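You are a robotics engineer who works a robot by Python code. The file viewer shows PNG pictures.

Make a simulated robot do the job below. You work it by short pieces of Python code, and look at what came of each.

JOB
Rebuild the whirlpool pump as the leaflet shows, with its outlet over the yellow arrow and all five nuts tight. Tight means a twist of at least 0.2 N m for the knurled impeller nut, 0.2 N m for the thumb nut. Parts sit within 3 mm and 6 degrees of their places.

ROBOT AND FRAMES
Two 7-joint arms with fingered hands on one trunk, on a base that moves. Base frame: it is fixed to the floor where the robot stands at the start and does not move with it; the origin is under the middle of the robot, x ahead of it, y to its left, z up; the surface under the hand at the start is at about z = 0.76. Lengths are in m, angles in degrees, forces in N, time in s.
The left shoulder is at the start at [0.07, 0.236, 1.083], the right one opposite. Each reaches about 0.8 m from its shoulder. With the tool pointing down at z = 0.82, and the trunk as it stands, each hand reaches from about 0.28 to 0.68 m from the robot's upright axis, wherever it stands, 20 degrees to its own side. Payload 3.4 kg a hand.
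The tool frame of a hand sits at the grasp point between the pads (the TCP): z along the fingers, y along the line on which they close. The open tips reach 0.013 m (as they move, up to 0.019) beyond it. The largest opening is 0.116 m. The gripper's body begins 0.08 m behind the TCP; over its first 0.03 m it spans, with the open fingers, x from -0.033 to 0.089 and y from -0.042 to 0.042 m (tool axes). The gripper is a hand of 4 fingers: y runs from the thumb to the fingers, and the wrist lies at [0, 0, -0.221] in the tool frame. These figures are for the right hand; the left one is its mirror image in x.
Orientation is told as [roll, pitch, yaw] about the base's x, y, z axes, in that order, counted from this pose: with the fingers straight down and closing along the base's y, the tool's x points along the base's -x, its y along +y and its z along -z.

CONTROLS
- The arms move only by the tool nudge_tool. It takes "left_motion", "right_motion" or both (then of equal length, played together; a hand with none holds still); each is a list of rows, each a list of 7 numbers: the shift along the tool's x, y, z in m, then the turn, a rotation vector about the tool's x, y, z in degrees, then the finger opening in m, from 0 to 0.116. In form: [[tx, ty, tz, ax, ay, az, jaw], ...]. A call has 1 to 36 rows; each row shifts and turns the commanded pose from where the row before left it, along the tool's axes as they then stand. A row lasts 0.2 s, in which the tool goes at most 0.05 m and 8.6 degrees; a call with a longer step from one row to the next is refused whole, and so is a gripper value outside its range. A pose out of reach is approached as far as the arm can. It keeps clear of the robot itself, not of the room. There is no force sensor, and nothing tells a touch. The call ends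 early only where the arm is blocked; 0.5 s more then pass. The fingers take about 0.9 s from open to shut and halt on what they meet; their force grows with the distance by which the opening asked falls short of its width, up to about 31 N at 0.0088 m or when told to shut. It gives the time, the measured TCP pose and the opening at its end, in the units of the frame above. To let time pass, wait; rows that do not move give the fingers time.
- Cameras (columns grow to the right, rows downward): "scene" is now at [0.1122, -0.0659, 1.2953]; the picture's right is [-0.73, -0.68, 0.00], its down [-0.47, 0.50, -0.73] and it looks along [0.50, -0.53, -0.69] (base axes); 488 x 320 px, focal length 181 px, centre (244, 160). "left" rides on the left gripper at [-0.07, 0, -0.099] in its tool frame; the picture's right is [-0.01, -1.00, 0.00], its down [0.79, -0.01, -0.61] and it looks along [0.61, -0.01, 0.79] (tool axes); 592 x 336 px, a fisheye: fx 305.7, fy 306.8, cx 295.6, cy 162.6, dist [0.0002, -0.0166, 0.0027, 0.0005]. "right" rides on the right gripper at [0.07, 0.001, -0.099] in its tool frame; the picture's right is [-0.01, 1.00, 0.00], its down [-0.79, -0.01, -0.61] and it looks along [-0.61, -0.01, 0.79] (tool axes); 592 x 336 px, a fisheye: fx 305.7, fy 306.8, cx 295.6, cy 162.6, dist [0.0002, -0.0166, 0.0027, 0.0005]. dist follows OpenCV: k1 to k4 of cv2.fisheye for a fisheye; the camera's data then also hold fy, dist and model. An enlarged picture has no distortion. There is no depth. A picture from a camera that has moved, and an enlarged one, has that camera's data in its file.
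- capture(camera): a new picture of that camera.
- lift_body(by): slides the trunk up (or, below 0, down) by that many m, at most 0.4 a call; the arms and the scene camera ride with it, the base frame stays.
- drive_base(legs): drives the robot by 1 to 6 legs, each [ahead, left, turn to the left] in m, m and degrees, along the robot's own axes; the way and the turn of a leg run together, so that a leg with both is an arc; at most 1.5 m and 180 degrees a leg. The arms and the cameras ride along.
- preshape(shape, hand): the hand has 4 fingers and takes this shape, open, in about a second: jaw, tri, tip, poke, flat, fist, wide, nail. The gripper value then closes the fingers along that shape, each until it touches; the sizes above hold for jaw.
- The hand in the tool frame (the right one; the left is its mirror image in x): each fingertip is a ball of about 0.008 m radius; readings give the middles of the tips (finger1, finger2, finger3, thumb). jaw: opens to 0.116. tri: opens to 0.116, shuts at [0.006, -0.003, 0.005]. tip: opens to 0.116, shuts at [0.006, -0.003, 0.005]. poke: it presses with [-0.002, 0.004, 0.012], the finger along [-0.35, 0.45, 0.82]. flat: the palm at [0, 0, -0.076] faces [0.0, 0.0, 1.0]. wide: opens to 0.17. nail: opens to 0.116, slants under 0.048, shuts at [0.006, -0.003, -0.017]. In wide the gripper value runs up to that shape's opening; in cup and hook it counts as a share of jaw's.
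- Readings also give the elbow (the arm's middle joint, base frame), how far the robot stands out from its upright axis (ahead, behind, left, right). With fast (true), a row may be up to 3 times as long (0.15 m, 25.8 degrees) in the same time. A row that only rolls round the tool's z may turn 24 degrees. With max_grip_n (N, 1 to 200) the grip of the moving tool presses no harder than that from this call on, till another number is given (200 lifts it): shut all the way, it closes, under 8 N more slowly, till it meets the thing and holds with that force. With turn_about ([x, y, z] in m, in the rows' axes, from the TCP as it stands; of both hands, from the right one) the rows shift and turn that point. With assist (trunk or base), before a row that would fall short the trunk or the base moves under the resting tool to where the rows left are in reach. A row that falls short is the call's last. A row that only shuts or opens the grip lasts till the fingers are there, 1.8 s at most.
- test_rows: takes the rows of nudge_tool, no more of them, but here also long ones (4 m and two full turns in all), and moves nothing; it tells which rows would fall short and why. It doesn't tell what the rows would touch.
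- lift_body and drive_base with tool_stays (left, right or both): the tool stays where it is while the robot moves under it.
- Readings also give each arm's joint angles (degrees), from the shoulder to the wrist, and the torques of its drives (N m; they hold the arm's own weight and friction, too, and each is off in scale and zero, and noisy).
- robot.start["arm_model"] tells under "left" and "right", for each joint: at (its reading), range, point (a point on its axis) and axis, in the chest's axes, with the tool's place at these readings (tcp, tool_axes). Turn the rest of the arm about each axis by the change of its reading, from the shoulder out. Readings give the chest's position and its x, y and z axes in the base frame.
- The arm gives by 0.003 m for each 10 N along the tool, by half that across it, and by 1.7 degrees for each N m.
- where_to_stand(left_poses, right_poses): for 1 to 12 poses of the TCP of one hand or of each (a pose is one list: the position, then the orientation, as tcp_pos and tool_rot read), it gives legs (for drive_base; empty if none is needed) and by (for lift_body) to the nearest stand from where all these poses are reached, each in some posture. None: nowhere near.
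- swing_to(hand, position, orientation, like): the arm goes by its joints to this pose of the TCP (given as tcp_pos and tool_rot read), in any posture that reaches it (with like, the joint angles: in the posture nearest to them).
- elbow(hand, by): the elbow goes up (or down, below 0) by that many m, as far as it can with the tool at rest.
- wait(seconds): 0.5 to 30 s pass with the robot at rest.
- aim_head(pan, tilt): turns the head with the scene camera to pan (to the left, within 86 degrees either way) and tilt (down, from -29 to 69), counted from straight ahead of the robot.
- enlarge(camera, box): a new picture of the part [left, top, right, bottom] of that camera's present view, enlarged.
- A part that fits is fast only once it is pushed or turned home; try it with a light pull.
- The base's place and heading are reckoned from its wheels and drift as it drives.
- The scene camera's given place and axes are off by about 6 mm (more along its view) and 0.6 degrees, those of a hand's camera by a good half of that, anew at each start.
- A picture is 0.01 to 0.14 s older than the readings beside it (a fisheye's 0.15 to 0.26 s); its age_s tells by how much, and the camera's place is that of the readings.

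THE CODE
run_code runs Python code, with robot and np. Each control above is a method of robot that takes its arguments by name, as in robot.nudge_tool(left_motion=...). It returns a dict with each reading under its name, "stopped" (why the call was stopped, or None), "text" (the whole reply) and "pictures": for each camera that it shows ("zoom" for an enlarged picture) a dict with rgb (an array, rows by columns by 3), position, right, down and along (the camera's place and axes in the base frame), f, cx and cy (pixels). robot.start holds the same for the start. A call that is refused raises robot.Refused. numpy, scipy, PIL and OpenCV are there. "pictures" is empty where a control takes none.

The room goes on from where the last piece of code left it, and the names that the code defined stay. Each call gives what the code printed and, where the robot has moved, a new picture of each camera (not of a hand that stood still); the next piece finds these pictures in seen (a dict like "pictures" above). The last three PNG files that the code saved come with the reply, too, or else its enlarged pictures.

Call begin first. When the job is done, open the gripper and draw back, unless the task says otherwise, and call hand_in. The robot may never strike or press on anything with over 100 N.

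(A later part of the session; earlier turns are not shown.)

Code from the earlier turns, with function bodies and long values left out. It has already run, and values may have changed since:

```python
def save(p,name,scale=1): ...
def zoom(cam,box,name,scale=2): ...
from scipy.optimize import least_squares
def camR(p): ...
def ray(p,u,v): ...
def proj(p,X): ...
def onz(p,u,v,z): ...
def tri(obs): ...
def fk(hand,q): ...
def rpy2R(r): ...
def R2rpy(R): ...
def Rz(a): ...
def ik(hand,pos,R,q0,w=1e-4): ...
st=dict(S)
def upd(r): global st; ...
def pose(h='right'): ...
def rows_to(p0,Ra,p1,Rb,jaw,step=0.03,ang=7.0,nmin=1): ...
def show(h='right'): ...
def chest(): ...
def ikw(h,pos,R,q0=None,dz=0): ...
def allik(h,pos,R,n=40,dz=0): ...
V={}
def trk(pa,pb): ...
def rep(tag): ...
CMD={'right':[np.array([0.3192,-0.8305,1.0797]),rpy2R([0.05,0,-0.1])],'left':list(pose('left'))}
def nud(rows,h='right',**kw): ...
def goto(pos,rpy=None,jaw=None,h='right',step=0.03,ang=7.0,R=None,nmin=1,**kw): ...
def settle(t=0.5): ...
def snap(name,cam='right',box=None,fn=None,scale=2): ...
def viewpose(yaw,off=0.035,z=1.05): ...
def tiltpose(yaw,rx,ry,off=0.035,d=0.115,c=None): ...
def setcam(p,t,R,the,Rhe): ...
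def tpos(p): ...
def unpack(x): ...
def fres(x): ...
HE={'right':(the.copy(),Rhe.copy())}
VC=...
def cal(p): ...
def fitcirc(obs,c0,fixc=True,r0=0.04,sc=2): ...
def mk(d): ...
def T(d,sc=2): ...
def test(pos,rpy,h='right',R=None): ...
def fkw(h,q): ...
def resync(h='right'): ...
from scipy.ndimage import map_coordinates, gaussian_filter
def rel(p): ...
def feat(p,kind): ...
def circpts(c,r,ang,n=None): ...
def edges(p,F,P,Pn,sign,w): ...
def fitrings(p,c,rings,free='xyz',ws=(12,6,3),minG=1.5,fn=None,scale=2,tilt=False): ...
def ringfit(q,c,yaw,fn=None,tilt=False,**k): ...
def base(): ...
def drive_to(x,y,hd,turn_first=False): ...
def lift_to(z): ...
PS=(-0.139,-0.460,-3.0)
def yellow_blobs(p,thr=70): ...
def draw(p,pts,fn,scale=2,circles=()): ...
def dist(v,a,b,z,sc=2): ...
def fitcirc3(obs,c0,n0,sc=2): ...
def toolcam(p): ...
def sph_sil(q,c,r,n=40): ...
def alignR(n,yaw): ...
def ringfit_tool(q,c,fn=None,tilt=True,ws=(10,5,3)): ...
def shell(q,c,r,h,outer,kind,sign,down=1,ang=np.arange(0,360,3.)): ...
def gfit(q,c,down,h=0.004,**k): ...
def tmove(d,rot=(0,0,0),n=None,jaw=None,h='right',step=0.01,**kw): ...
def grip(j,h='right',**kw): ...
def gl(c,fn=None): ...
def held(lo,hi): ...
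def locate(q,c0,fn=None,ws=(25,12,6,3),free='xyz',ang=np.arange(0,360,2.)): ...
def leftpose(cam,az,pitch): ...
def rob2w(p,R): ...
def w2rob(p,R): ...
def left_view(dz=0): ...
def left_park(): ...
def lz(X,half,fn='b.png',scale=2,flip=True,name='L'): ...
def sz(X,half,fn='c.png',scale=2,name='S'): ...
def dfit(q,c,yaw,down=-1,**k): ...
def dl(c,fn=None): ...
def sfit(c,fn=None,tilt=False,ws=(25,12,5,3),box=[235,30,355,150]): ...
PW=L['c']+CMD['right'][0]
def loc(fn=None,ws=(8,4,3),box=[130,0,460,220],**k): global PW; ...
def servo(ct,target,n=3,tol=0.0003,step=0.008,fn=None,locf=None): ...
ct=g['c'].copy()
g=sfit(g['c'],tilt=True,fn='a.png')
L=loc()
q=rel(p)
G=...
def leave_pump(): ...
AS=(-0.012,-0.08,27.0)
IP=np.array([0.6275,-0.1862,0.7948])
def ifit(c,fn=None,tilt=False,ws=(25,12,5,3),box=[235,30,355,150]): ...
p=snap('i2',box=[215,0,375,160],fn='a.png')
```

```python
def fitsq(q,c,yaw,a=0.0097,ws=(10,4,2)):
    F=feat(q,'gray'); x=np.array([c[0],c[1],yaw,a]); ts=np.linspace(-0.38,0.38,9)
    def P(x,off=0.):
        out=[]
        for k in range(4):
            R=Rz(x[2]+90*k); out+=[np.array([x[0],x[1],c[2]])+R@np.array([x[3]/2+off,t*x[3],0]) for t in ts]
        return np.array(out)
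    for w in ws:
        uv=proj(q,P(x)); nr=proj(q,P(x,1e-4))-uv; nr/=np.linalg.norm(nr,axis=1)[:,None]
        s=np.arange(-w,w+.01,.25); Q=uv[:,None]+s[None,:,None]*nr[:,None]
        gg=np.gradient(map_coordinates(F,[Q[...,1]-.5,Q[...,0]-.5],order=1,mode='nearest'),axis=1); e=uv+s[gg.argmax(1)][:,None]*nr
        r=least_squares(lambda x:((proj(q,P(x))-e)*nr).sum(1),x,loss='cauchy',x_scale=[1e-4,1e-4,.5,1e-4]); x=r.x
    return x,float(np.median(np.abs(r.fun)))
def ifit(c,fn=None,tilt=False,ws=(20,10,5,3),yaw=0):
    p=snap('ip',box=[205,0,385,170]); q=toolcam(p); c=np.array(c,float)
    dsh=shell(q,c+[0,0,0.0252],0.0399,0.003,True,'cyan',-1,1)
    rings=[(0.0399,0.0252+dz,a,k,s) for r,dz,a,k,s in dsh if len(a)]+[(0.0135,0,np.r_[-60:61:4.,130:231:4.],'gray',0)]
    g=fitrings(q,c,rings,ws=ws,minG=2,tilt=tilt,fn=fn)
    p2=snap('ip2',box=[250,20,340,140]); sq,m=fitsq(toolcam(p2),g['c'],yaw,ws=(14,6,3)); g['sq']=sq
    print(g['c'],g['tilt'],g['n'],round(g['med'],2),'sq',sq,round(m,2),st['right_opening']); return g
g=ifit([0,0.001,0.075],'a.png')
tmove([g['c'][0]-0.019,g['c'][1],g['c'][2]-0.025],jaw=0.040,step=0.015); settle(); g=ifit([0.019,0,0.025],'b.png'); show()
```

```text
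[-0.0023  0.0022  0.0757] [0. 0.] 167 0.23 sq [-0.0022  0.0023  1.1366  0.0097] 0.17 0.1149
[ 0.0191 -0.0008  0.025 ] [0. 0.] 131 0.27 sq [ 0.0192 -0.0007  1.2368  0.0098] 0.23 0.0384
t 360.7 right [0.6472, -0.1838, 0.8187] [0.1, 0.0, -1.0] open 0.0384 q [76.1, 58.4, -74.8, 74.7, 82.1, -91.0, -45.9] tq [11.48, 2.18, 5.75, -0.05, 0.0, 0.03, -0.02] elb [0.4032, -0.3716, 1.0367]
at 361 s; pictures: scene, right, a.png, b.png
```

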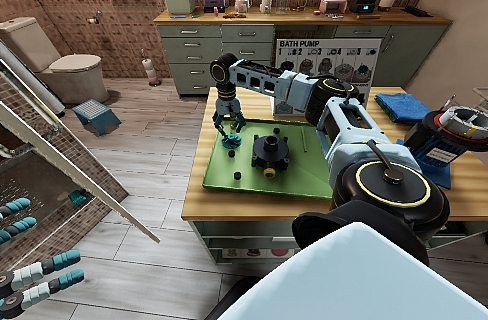

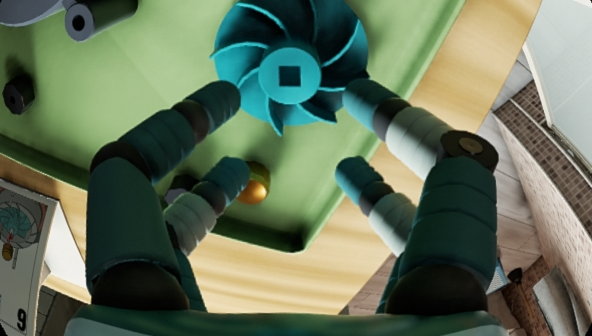

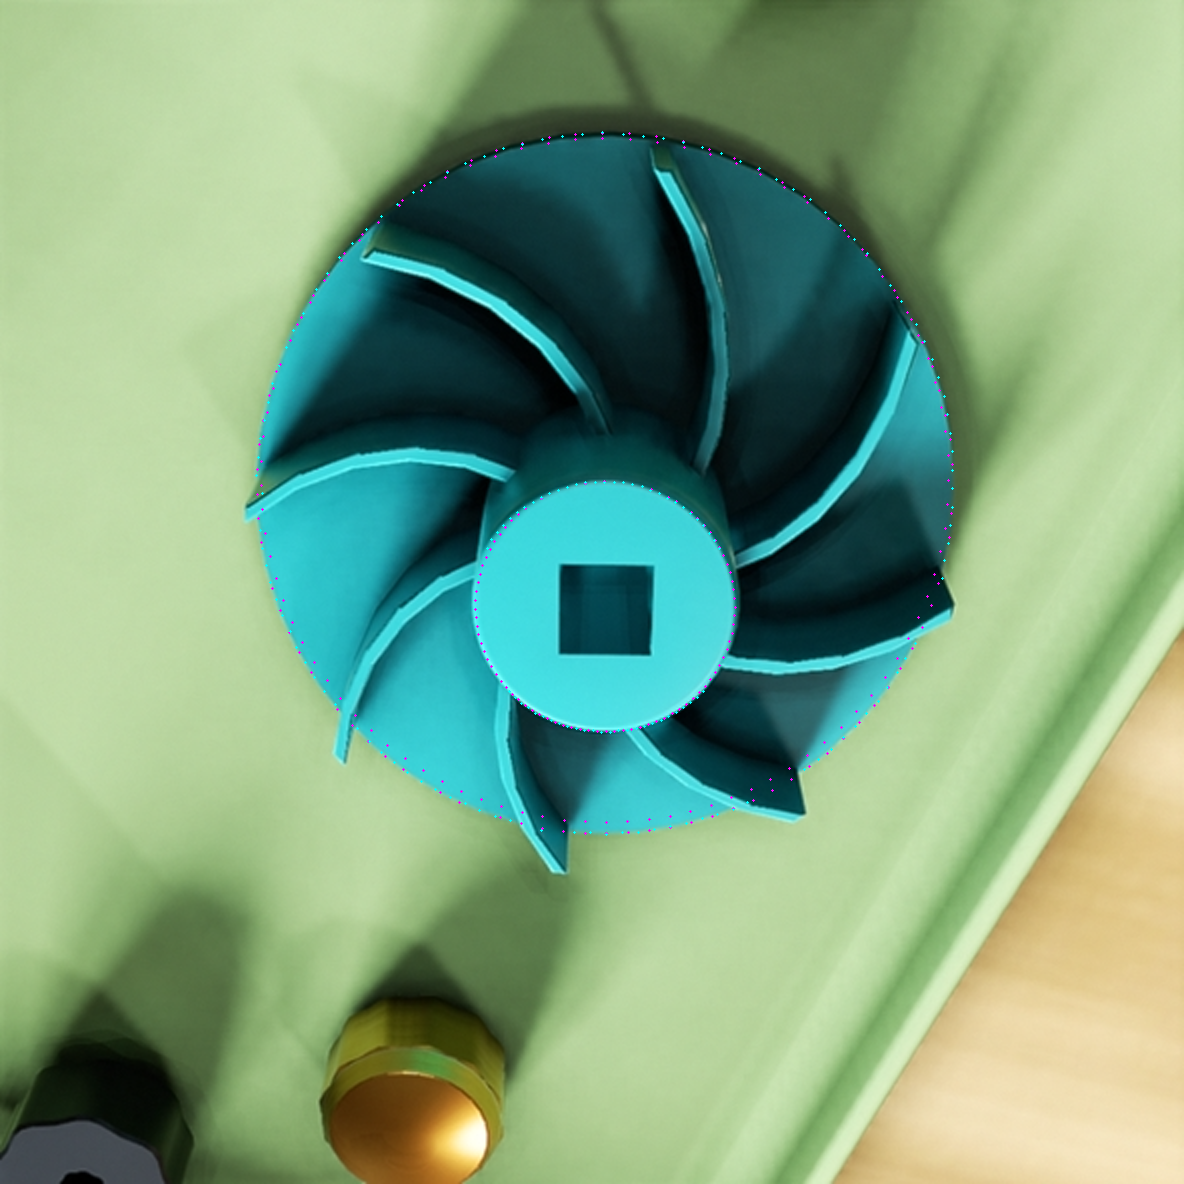

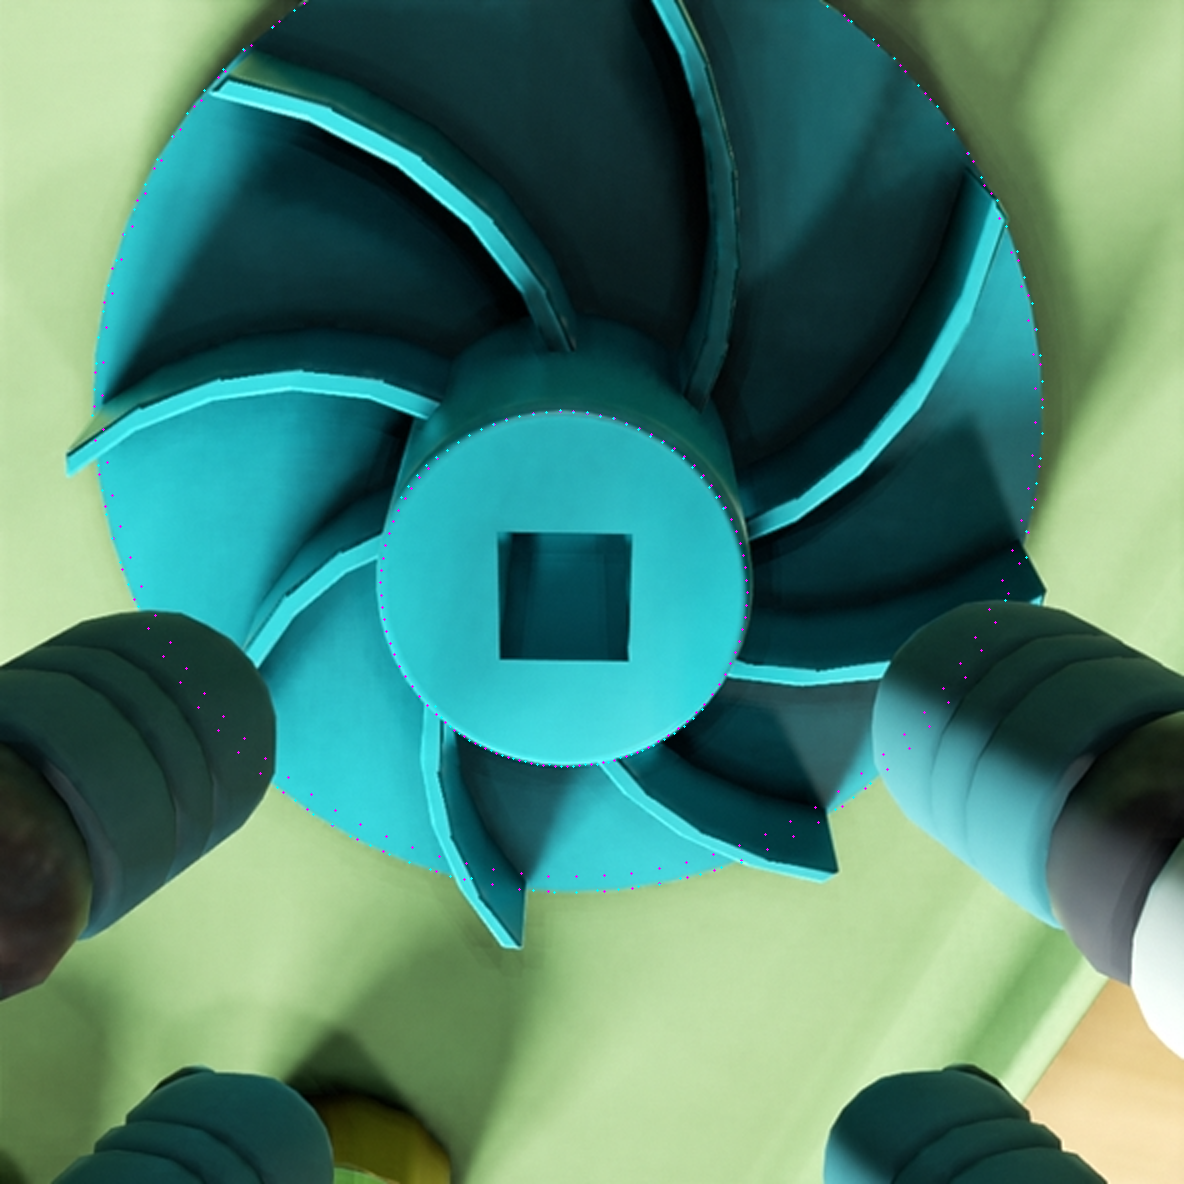

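```python
tmove([0.0001,-0.0008,0.018],step=0.006); settle(); g=ifit([0.019,0,0.007])
tmove([g['c'][0]-0.019,g['c'][1],g['c'][2]-0.0012],step=0.002); settle(); g=ifit([0.019,0,0.0015]); print(st['right_fingertips'])
grip(0.016,max_grip_n=6); g=ifit(g['c'],tilt=True)
tmove([0,0,-0.012],step=0.004); settle(); g=ifit(g['c'],tilt=True); settle(3); g=ifit(g['c'],tilt=True,fn='a.png')
```

```text
[0.0193 0.0003 0.0067] [0. 0.] 135 0.29 sq [0.0194 0.0004 1.2012 0.0098] 0.25 0.039
[0.019  0.0002 0.0012] [0. 0.] 135 0.43 sq [0.0191 0.0003 1.401  0.0097] 0.25 0.039
[[0.0192, 0.0276, 0.0044], [-0.0193, 0.0283, 0.0048], [-0.0194, -0.0276, 0.0052], [0.0189, -0.0285, 0.0051]]
opening 0.021 [[0.0192, 0.02, 0.0054], [-0.0192, 0.0111, 0.002], [-0.0191, -0.0088, 0.0021], [0.0187, -0.0184, 0.0048]]
[0.0192 0.0004 0.0012] [-0.2657 -0.0335] 134 0.38 sq [0.0193 0.0007 2.0433 0.0097] 0.22 0.021
[0.0191 0.0004 0.0014] [-0.3448 -0.0914] 139 0.5 sq [0.0192 0.0007 2.1083 0.0098] 0.22 0.021
[0.0191 0.0004 0.0014] [-0.3392 -0.1263] 138 0.45 sq [0.0192 0.0007 2.1523 0.0098] 0.23 0.021
at 370 s; pictures: scene, right, a.png
```

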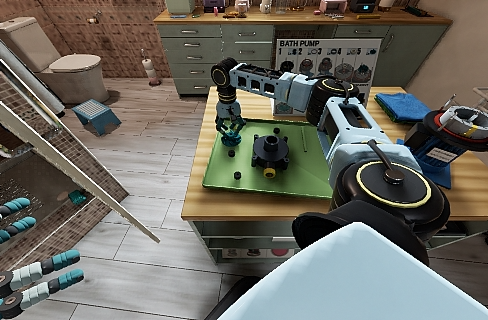

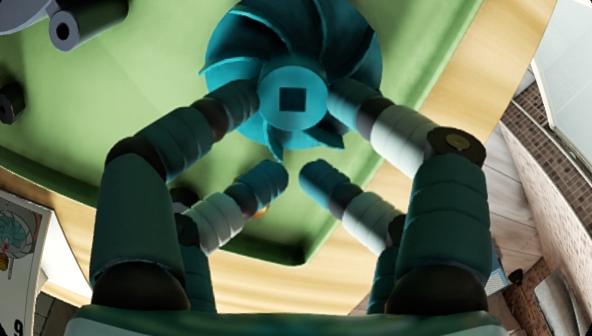

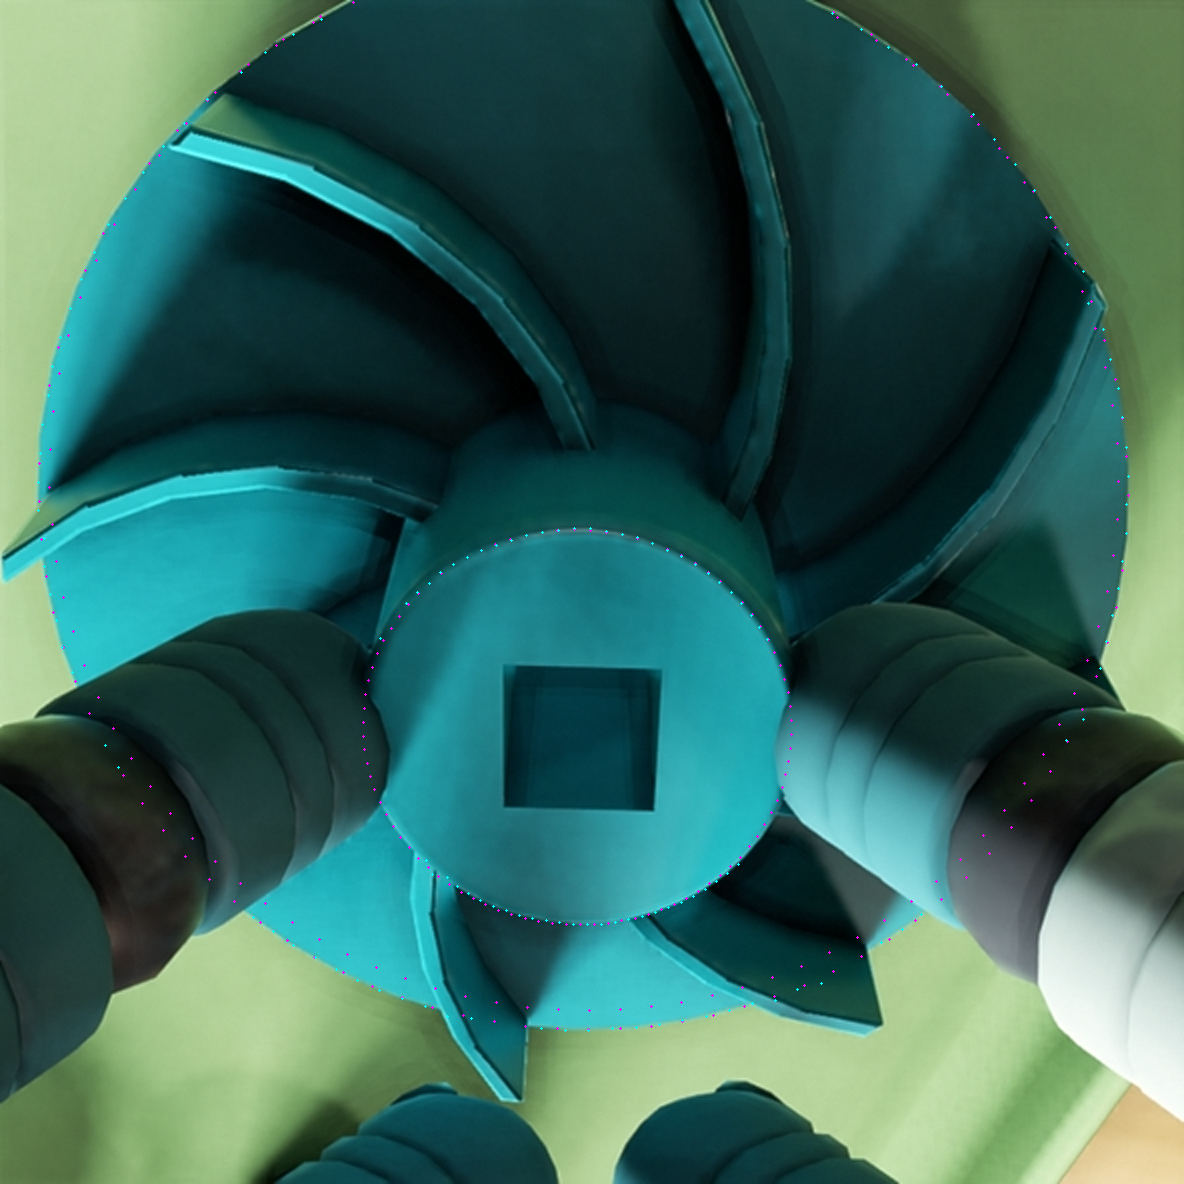

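```python
tmove([0,0,-0.05],step=0.01); held(0.019,0.024)
goto([0.62,-0.23,0.895],-20,step=0.015); held(0.019,0.024)
lift_to(1.24); drive_to(*PS); held(0.019,0.024); show()
Rp=rpy2R([0,0,-50.4]); tg=PW-Rp@np.array([0.019,0,0])
goto([tg[0],tg[1],1.04],R=Rp,step=0.015); left_view(); g=ifit(g['c'],tilt=True,yaw=2)
L=loc('a.png',ws=(25,12,6,3),box=[160,0,430,200]); print(L,PW)
```

```text
base [-0.1377 -0.4578 -3.7   ]
t 380.7 right [0.3268, -0.9139, 1.063] [0.2, 0.0, -51.3] open 0.021 q [85.3, 69.6, -75.0, 85.7, 87.6, -100.1, -26.5] tq [9.73, 0.64, 6.28, -0.56, 0.02, 0.05, -0.02] elb [0.0241, -0.9468, 1.2321]
[0.0187 0.0008 0.0013] [0.1348 0.2313] 130 0.53 sq [0.0191 0.0007 2.5727 0.0098] 0.23 0.021
{'c': array([-0.0102,  0.0156, -0.1169]), 'tilt': array([0., 0.]), 'dr': 0.0, 'n': 73, 'med': 0.2339964910038431, 'dr_arrow': np.float64(5e-05), 'yaw': np.float64(0.71)} [ 0.326  -0.8177  0.9231]
at 385 s; pictures: scene, right, left, a.png
```

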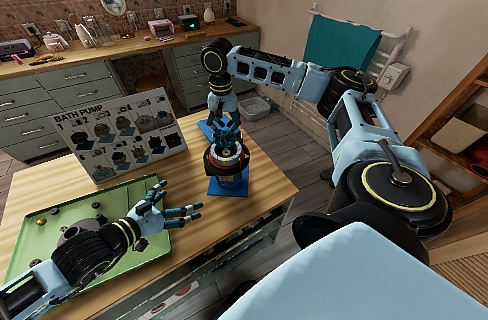

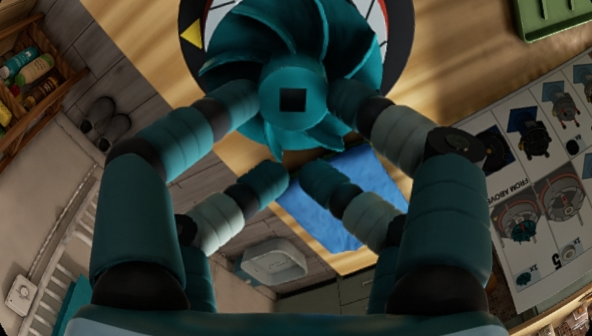

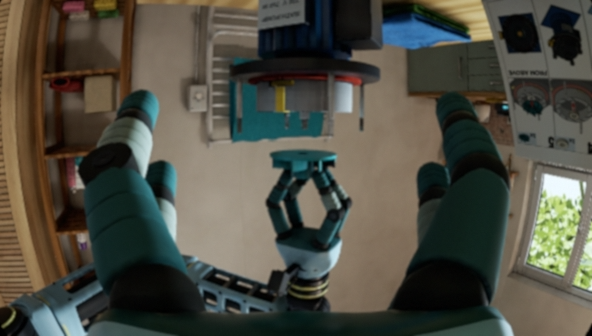

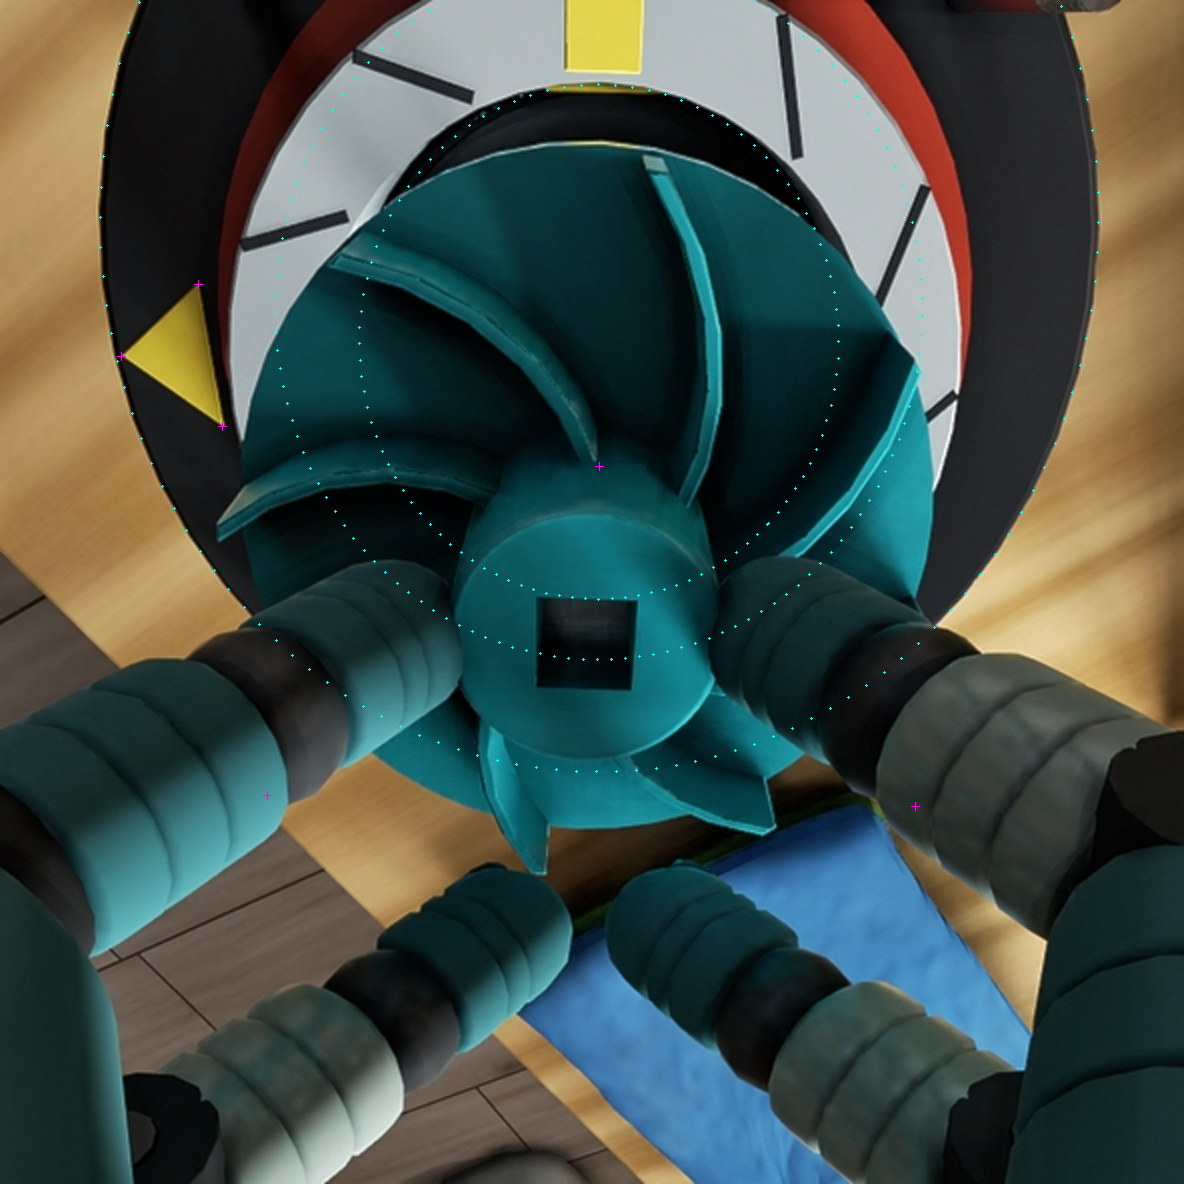

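```python
PYAW=L['yaw']
qq=setcam(V['t1'],V['t1']['tcp'][0],V['t1']['tcp'][1],*HE['right'])
cs=[onz(qq,u/1.5,v/1.5,0.9682) for u,v in [(400,559),(473,501),(527,572)]]
print([(round(np.linalg.norm(cs[i+1]-cs[i]),4),round(np.degrees(np.arctan2(*(cs[i+1]-cs[i])[1::-1])),1)) for i in range(2)], np.degrees(np.arctan2(*(cs[2]-cs[0])[1::-1])))
yw=-52.5+PYAW+2.3; goto(CMD['right'][0],yw); settle()
ct=np.array([0.0190,0.0007,0.0013])
e=servo(ct,[0,0,0.090],fn='a.png'); lz(PW+[0,0,0.062],0.05,'b.png'); show()
```

```text
[(np.float64(0.0084), np.float64(128.0)), (np.float64(0.0083), np.float64(38.3))] 83.63487182153484
  err [-1.39 -0.23 25.58] n 91 0.22
  err [ 0.23 -0.71  0.45] n 107 0.24
  err [ 0.   -0.27  0.43] n 115 0.25
t 389.5 right [0.3365, -0.8333, 1.0133] [-0.1, 0.1, -49.4] open 0.021 q [79.2, 64.0, -75.8, 93.7, 85.5, -94.7, -15.1] tq [10.57, 1.24, 6.43, -0.58, 0.02, -0.02, -0.03] elb [0.0482, -0.9382, 1.2128]
at 390 s; pictures: scene, right, a.png, b.png
```

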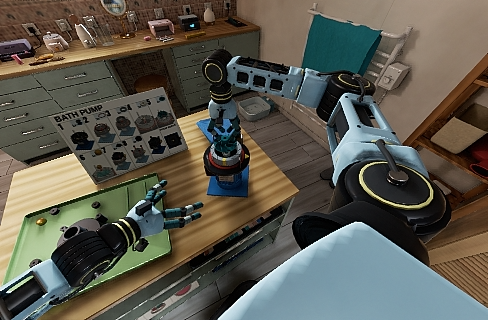

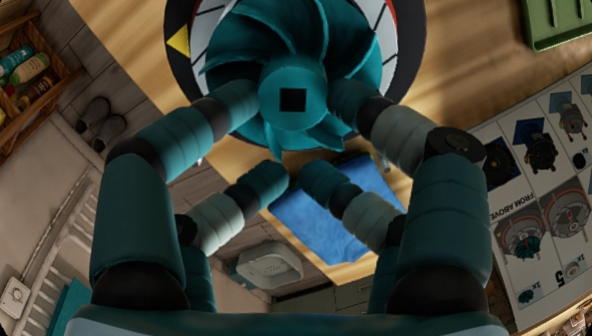

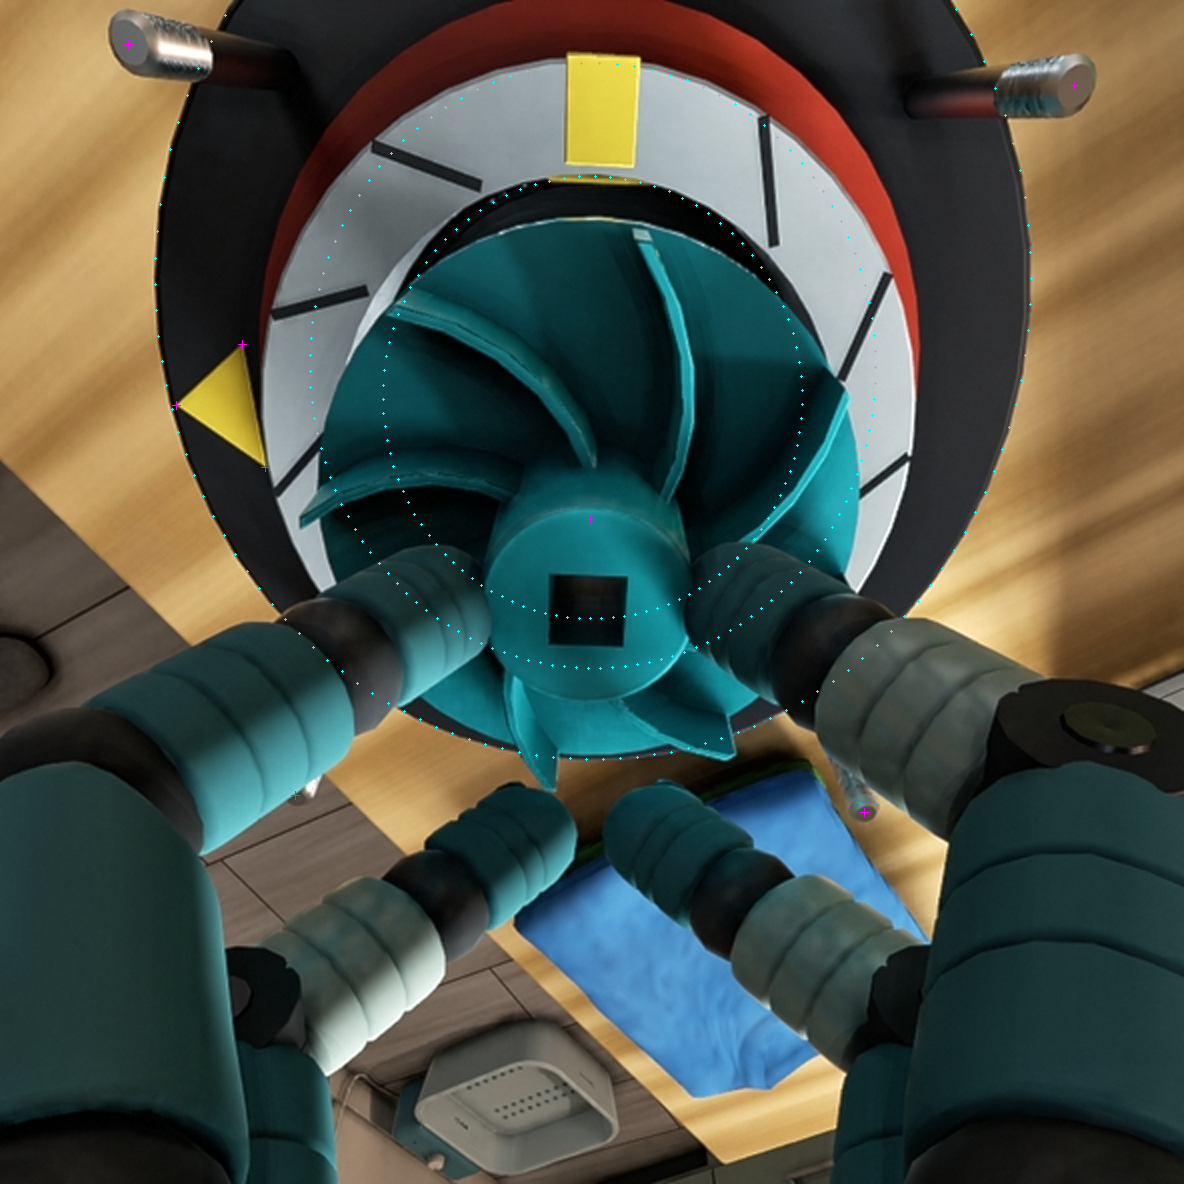

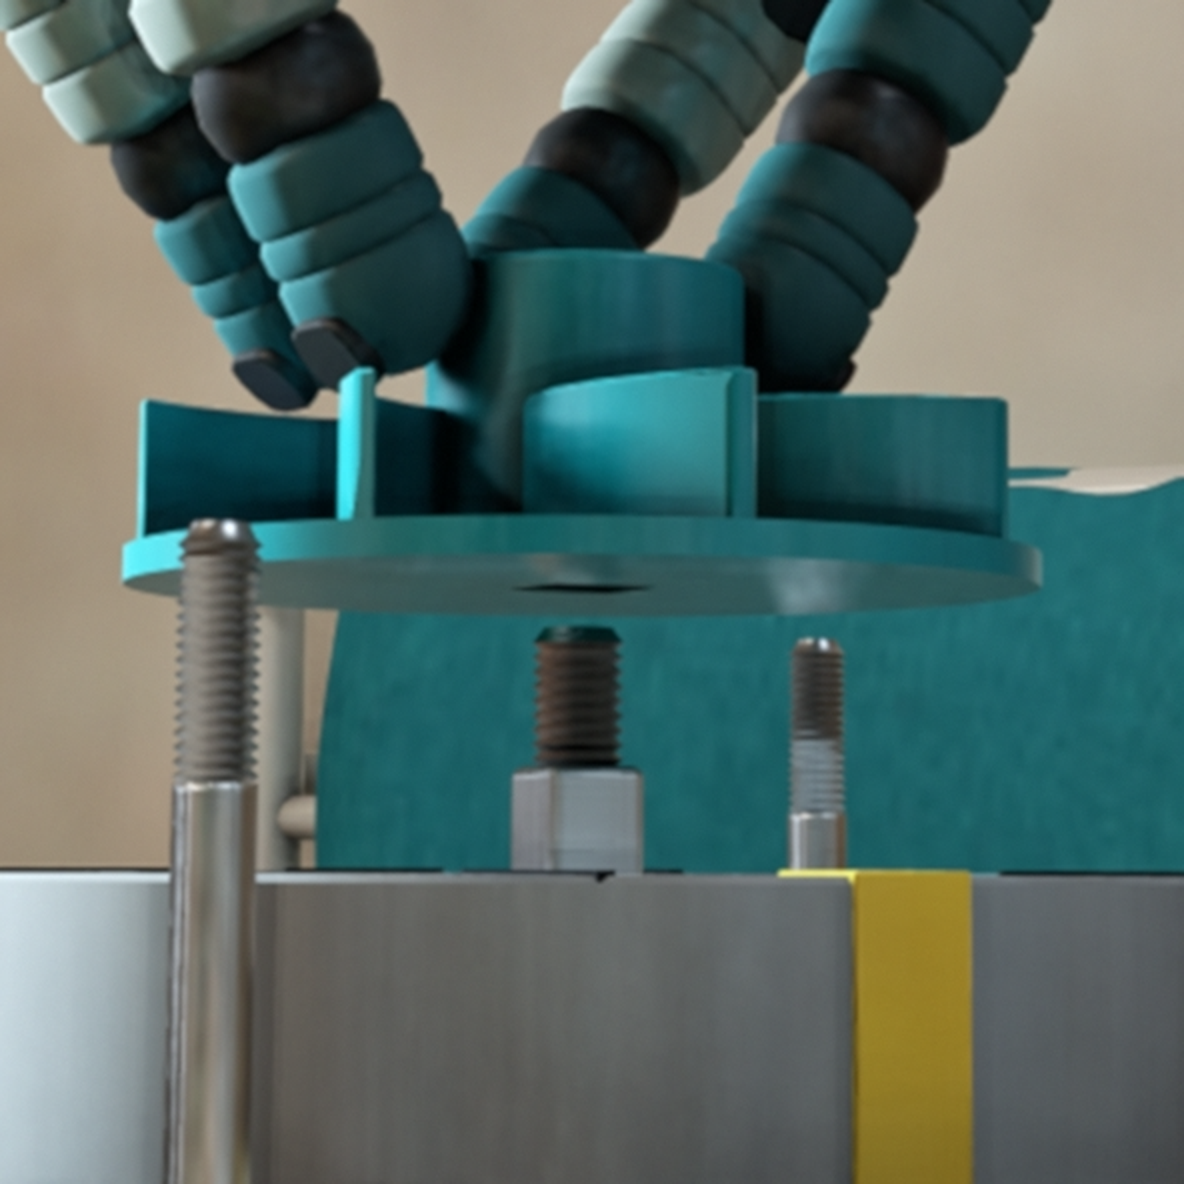

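```python
e=servo(ct,[0.0002,0,0.0765],step=0.003); 
for i in range(3):
    goto(CMD['right'][0]+[0,0,-0.002],step=0.001); settle(); g=ifit(g['c'],tilt=True,yaw=2,ws=(8,4,3)); e=servo(ct,[0.0002,0,0.0765-0.002*(i+1)],n=0); print(st['right_fingertips'][0],st['right_fingertips'][3],st['right_joint torques'])
    if g['c'][2]<0.0003 or e[2]>0.002: break
lz(PW+[0,0,0.055],0.05,'b.png')
```

```text
err [-0.2  -0.26 13.94] n 115 0.26
  err [0.35 0.19 0.1 ] n 108 0.25
  err [0.36 0.16 0.11] n 109 0.27
  err [-0.55 -0.11  0.02] n 109 0.25
[0.0191 0.0009 0.0014] [ 0.3337 -0.1143] 119 0.54 sq [0.019  0.0007 2.8221 0.0098] 0.19 0.021
  err [-0.4   0.14 -0.42] n 111 0.26
[0.0192, 0.02, 0.0054] [0.0187, -0.0184, 0.0048] [10.63, 1.49, 6.46, -0.48, 0.0, 0.05, -0.01]
[0.0191 0.0011 0.0014] [ 0.5733 -0.7042] 124 0.52 sq [0.0191 0.0007 3.0141 0.0098] 0.35 0.021
  err [-0.48  0.51 -0.6 ] n 107 0.28
[0.0192, 0.02, 0.0054] [0.0187, -0.0184, 0.0048] [10.52, 1.48, 6.56, -0.28, 0.04, 0.04, -0.02]
[0.0191 0.0009 0.0013] [ 0.2242 -0.0935] 121 0.48 sq [0.0191 0.0007 3.1153 0.0097] 0.26 0.021
  err [ 0.45 -0.07 -0.62] n 101 0.26
[0.0192, 0.02, 0.0054] [0.0187, -0.0184, 0.0048] [10.49, 1.5, 6.45, -0.55, 0.03, 0.03, -0.03]
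at 397 s; pictures: scene, right, b.png
```

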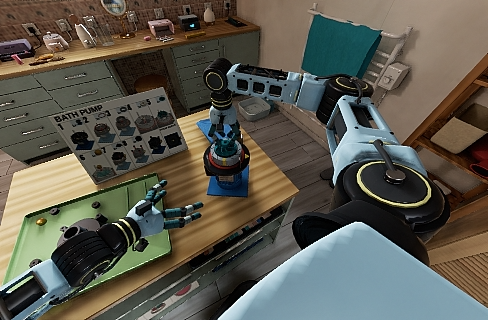

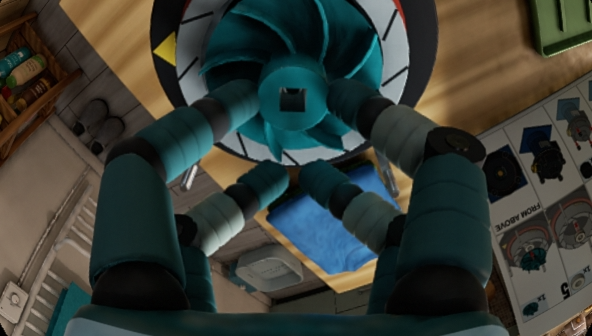

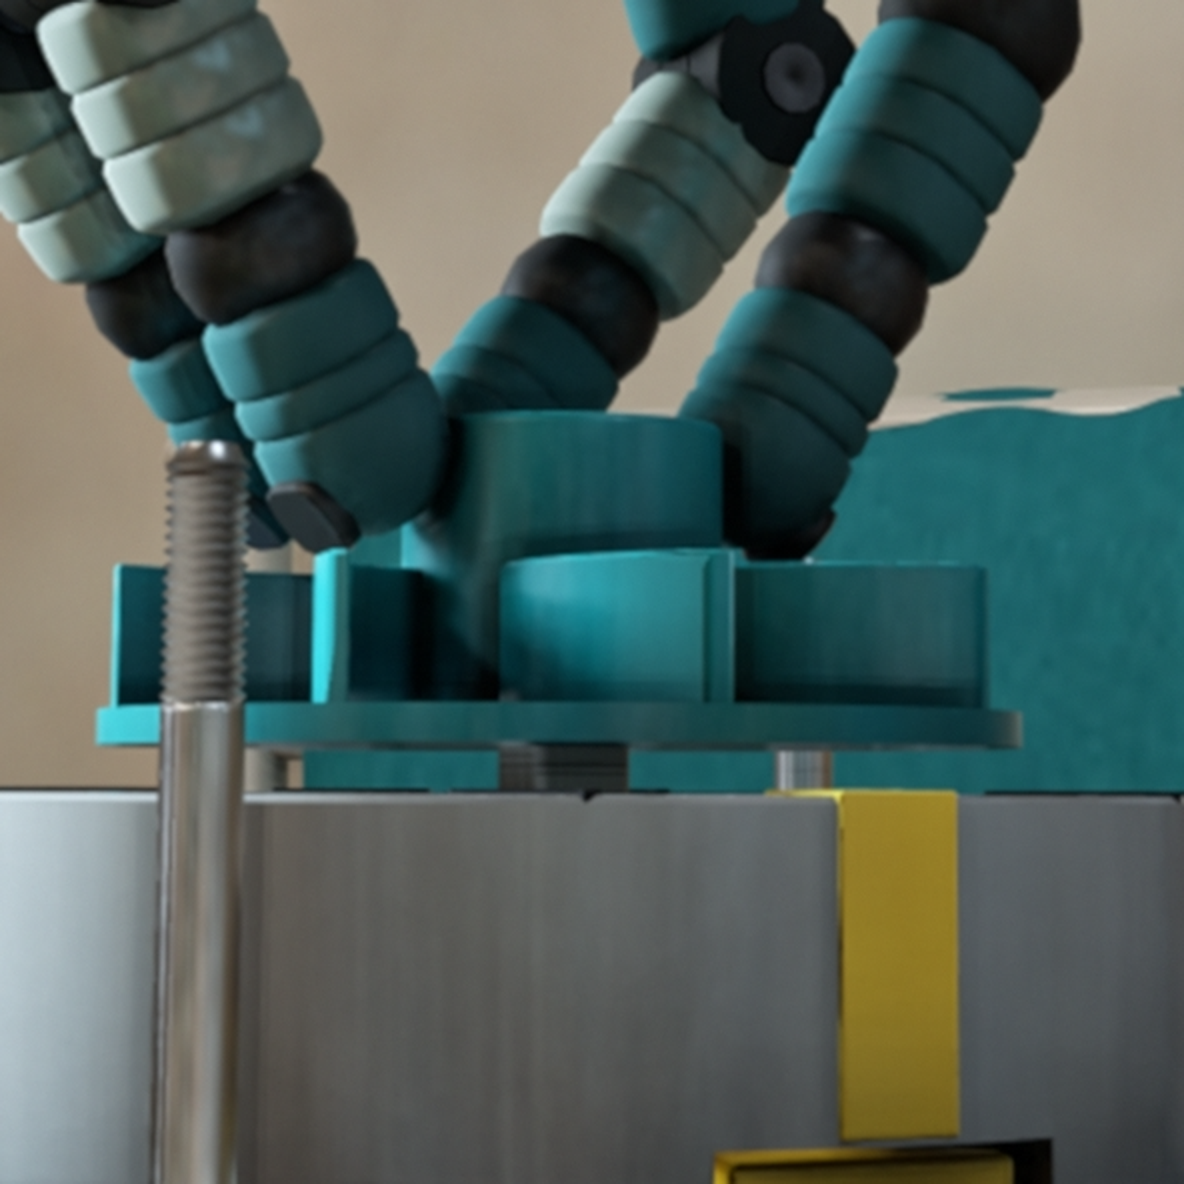

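```python
for i in range(3):
    goto(CMD['right'][0]+[0,0,-0.0063],step=0.002); settle(); e=servo(ct,[0.0002,0,0.070-0.0063*(i+1)],n=0); print(st['right_fingertips'],st['right_joint torques'])
    if e[2]>0.002: break
grip(0.032)
goto(CMD['right'][0]+[0,0,0.035],step=0.012); goto([PW[0]-0.012,PW[1]+0.016,1.02],-52,jaw=0.116); settle()
L=loc(); p=snap('sp',box=[215,20,375,180],fn='a.png')
lz(PW+[0,0,0.05],0.05,'b.png')
```

```text
err [-0.04 -0.19  0.12] n 91 0.27
[[0.0192, 0.02, 0.0054], [-0.0195, 0.0102, 0.0019], [-0.0191, -0.0088, 0.0021], [0.0187, -0.0184, 0.0048]] [10.04, 0.97, 6.56, -0.59, 0.03, 0.02, -0.02]
  err [-0.08  0.63 -0.05] n 82 0.24
[[0.0192, 0.02, 0.0054], [-0.0195, 0.0102, 0.0019], [-0.0191, -0.0088, 0.0021], [0.0187, -0.0184, 0.0048]] [10.41, 1.46, 6.51, -0.48, 0.07, 0.01, -0.01]
  err [-0.33  0.41 -0.53] n 79 0.23
[[0.0192, 0.02, 0.0054], [-0.0195, 0.0102, 0.0019], [-0.0191, -0.0088, 0.0021], [0.0187, -0.0184, 0.0048]] [10.22, 1.64, 6.35, -0.52, 0.04, -0.01, -0.02]
opening 0.0313 [[0.0194, 0.0242, 0.0055], [-0.0192, 0.0236, 0.0043], [-0.0195, -0.0236, 0.0053], [0.0183, -0.0243, 0.0048]]
at 407 s; pictures: scene, right, a.png, b.png
```

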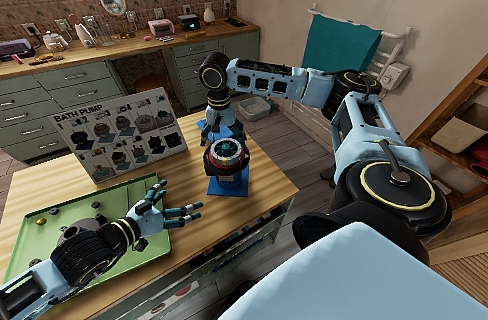

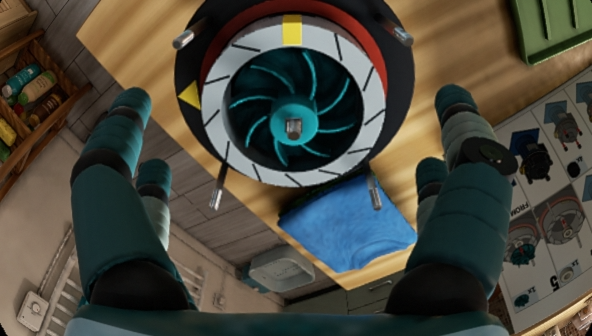

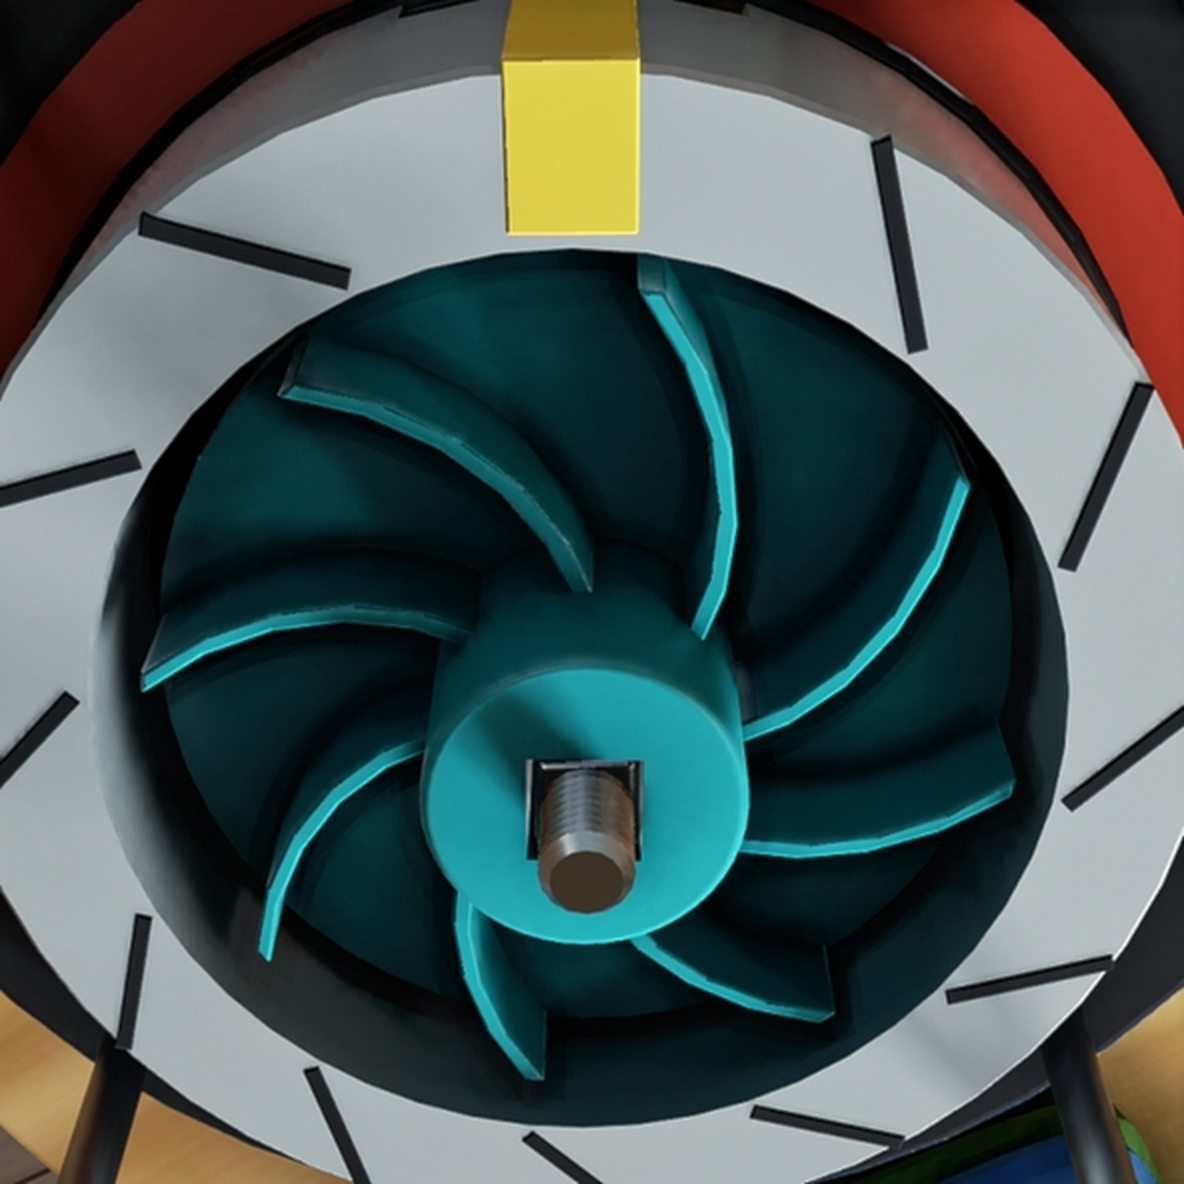

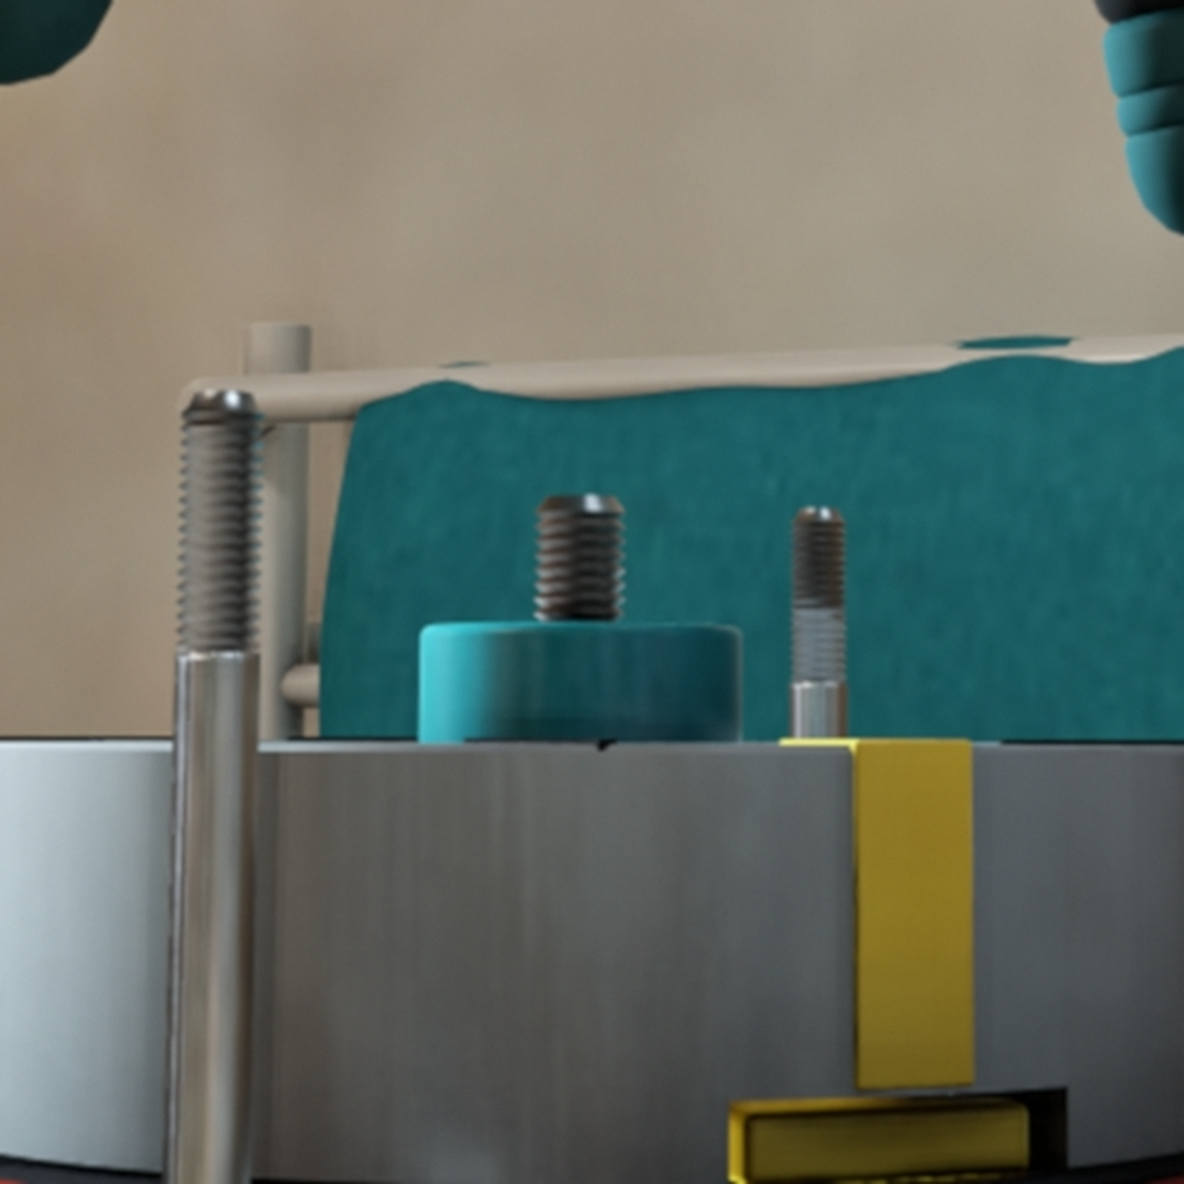

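```python
leave_pump(); drive_to(*AS); lift_to(1.07); show()
BP=np.array([0.709,-0.213,0.7825])
def yawto(pos,y0,y1,**k):
    """move with a long roll, in parts of at most 120 degrees"""
    n=int(np.ceil(abs(y1-y0)/120)); p0=CMD['right'][0].copy()
    for i in range(1,n+1): r=goto(p0+(np.array(pos)-p0)*i/n,y0+(y1-y0)*i/n,ang=8.5,**k)
    return r
def curyaw(): return R2rpy(CMD['right'][1])[2]
yawto([0.66,-0.19,0.875],curyaw(),-225); show()
Rs=rpy2R([0,0,-225]); tg=BP-Rs@np.array([0.019,0,0]); 
if test([tg[0],tg[1],0.79],-225):
    goto([tg[0],tg[1],0.84],R=Rs); settle(); show(); p=snap('b0',box=[215,0,375,160],fn='a.png')
```

```text
base [-0.0157 -0.0806 27.8   ]
t 419.1 right [0.5775, -0.1198, 0.9161] [-0.1, -0.1, -3.7] open 0.1152 q [85.7, 57.2, -72.7, 90.9, 87.6, -103.6, -25.4] tq [10.4, 0.7, 5.89, -0.29, -0.03, 0.1, 0.01] elb [0.4063, -0.3649, 1.0689]
t 425.9 right [0.6602, -0.1907, 0.8731] [-0.2, 0.1, 134.8] open 0.1152 q [66.7, 51.3, -46.6, 69.7, 66.8, -106.8, 172.2] tq [11.23, 2.3, 5.35, 1.1, -0.07, 0.02, -0.02] elb [0.406, -0.3461, 1.0169]
every row is in reach
right fingertips at the last pose, as now bent (base frame): [[0.662, -0.261, 0.784], [0.635, -0.234, 0.784], [0.729, -0.141, 0.784], [0.755, -0.167, 0.785]]
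t 427.7 right [0.6961, -0.2014, 0.84] [0.0, 0.0, 134.9] open 0.1152 q [69.2, 45.2, -48.8, 53.1, 62.3, -100.8, 162.7] tq [12.67, 2.58, 4.52, 1.67, -0.07, 0.06, -0.02] elb [0.4112, -0.3166, 1.0192]
at 428 s; pictures: scene, right, left, a.png
```

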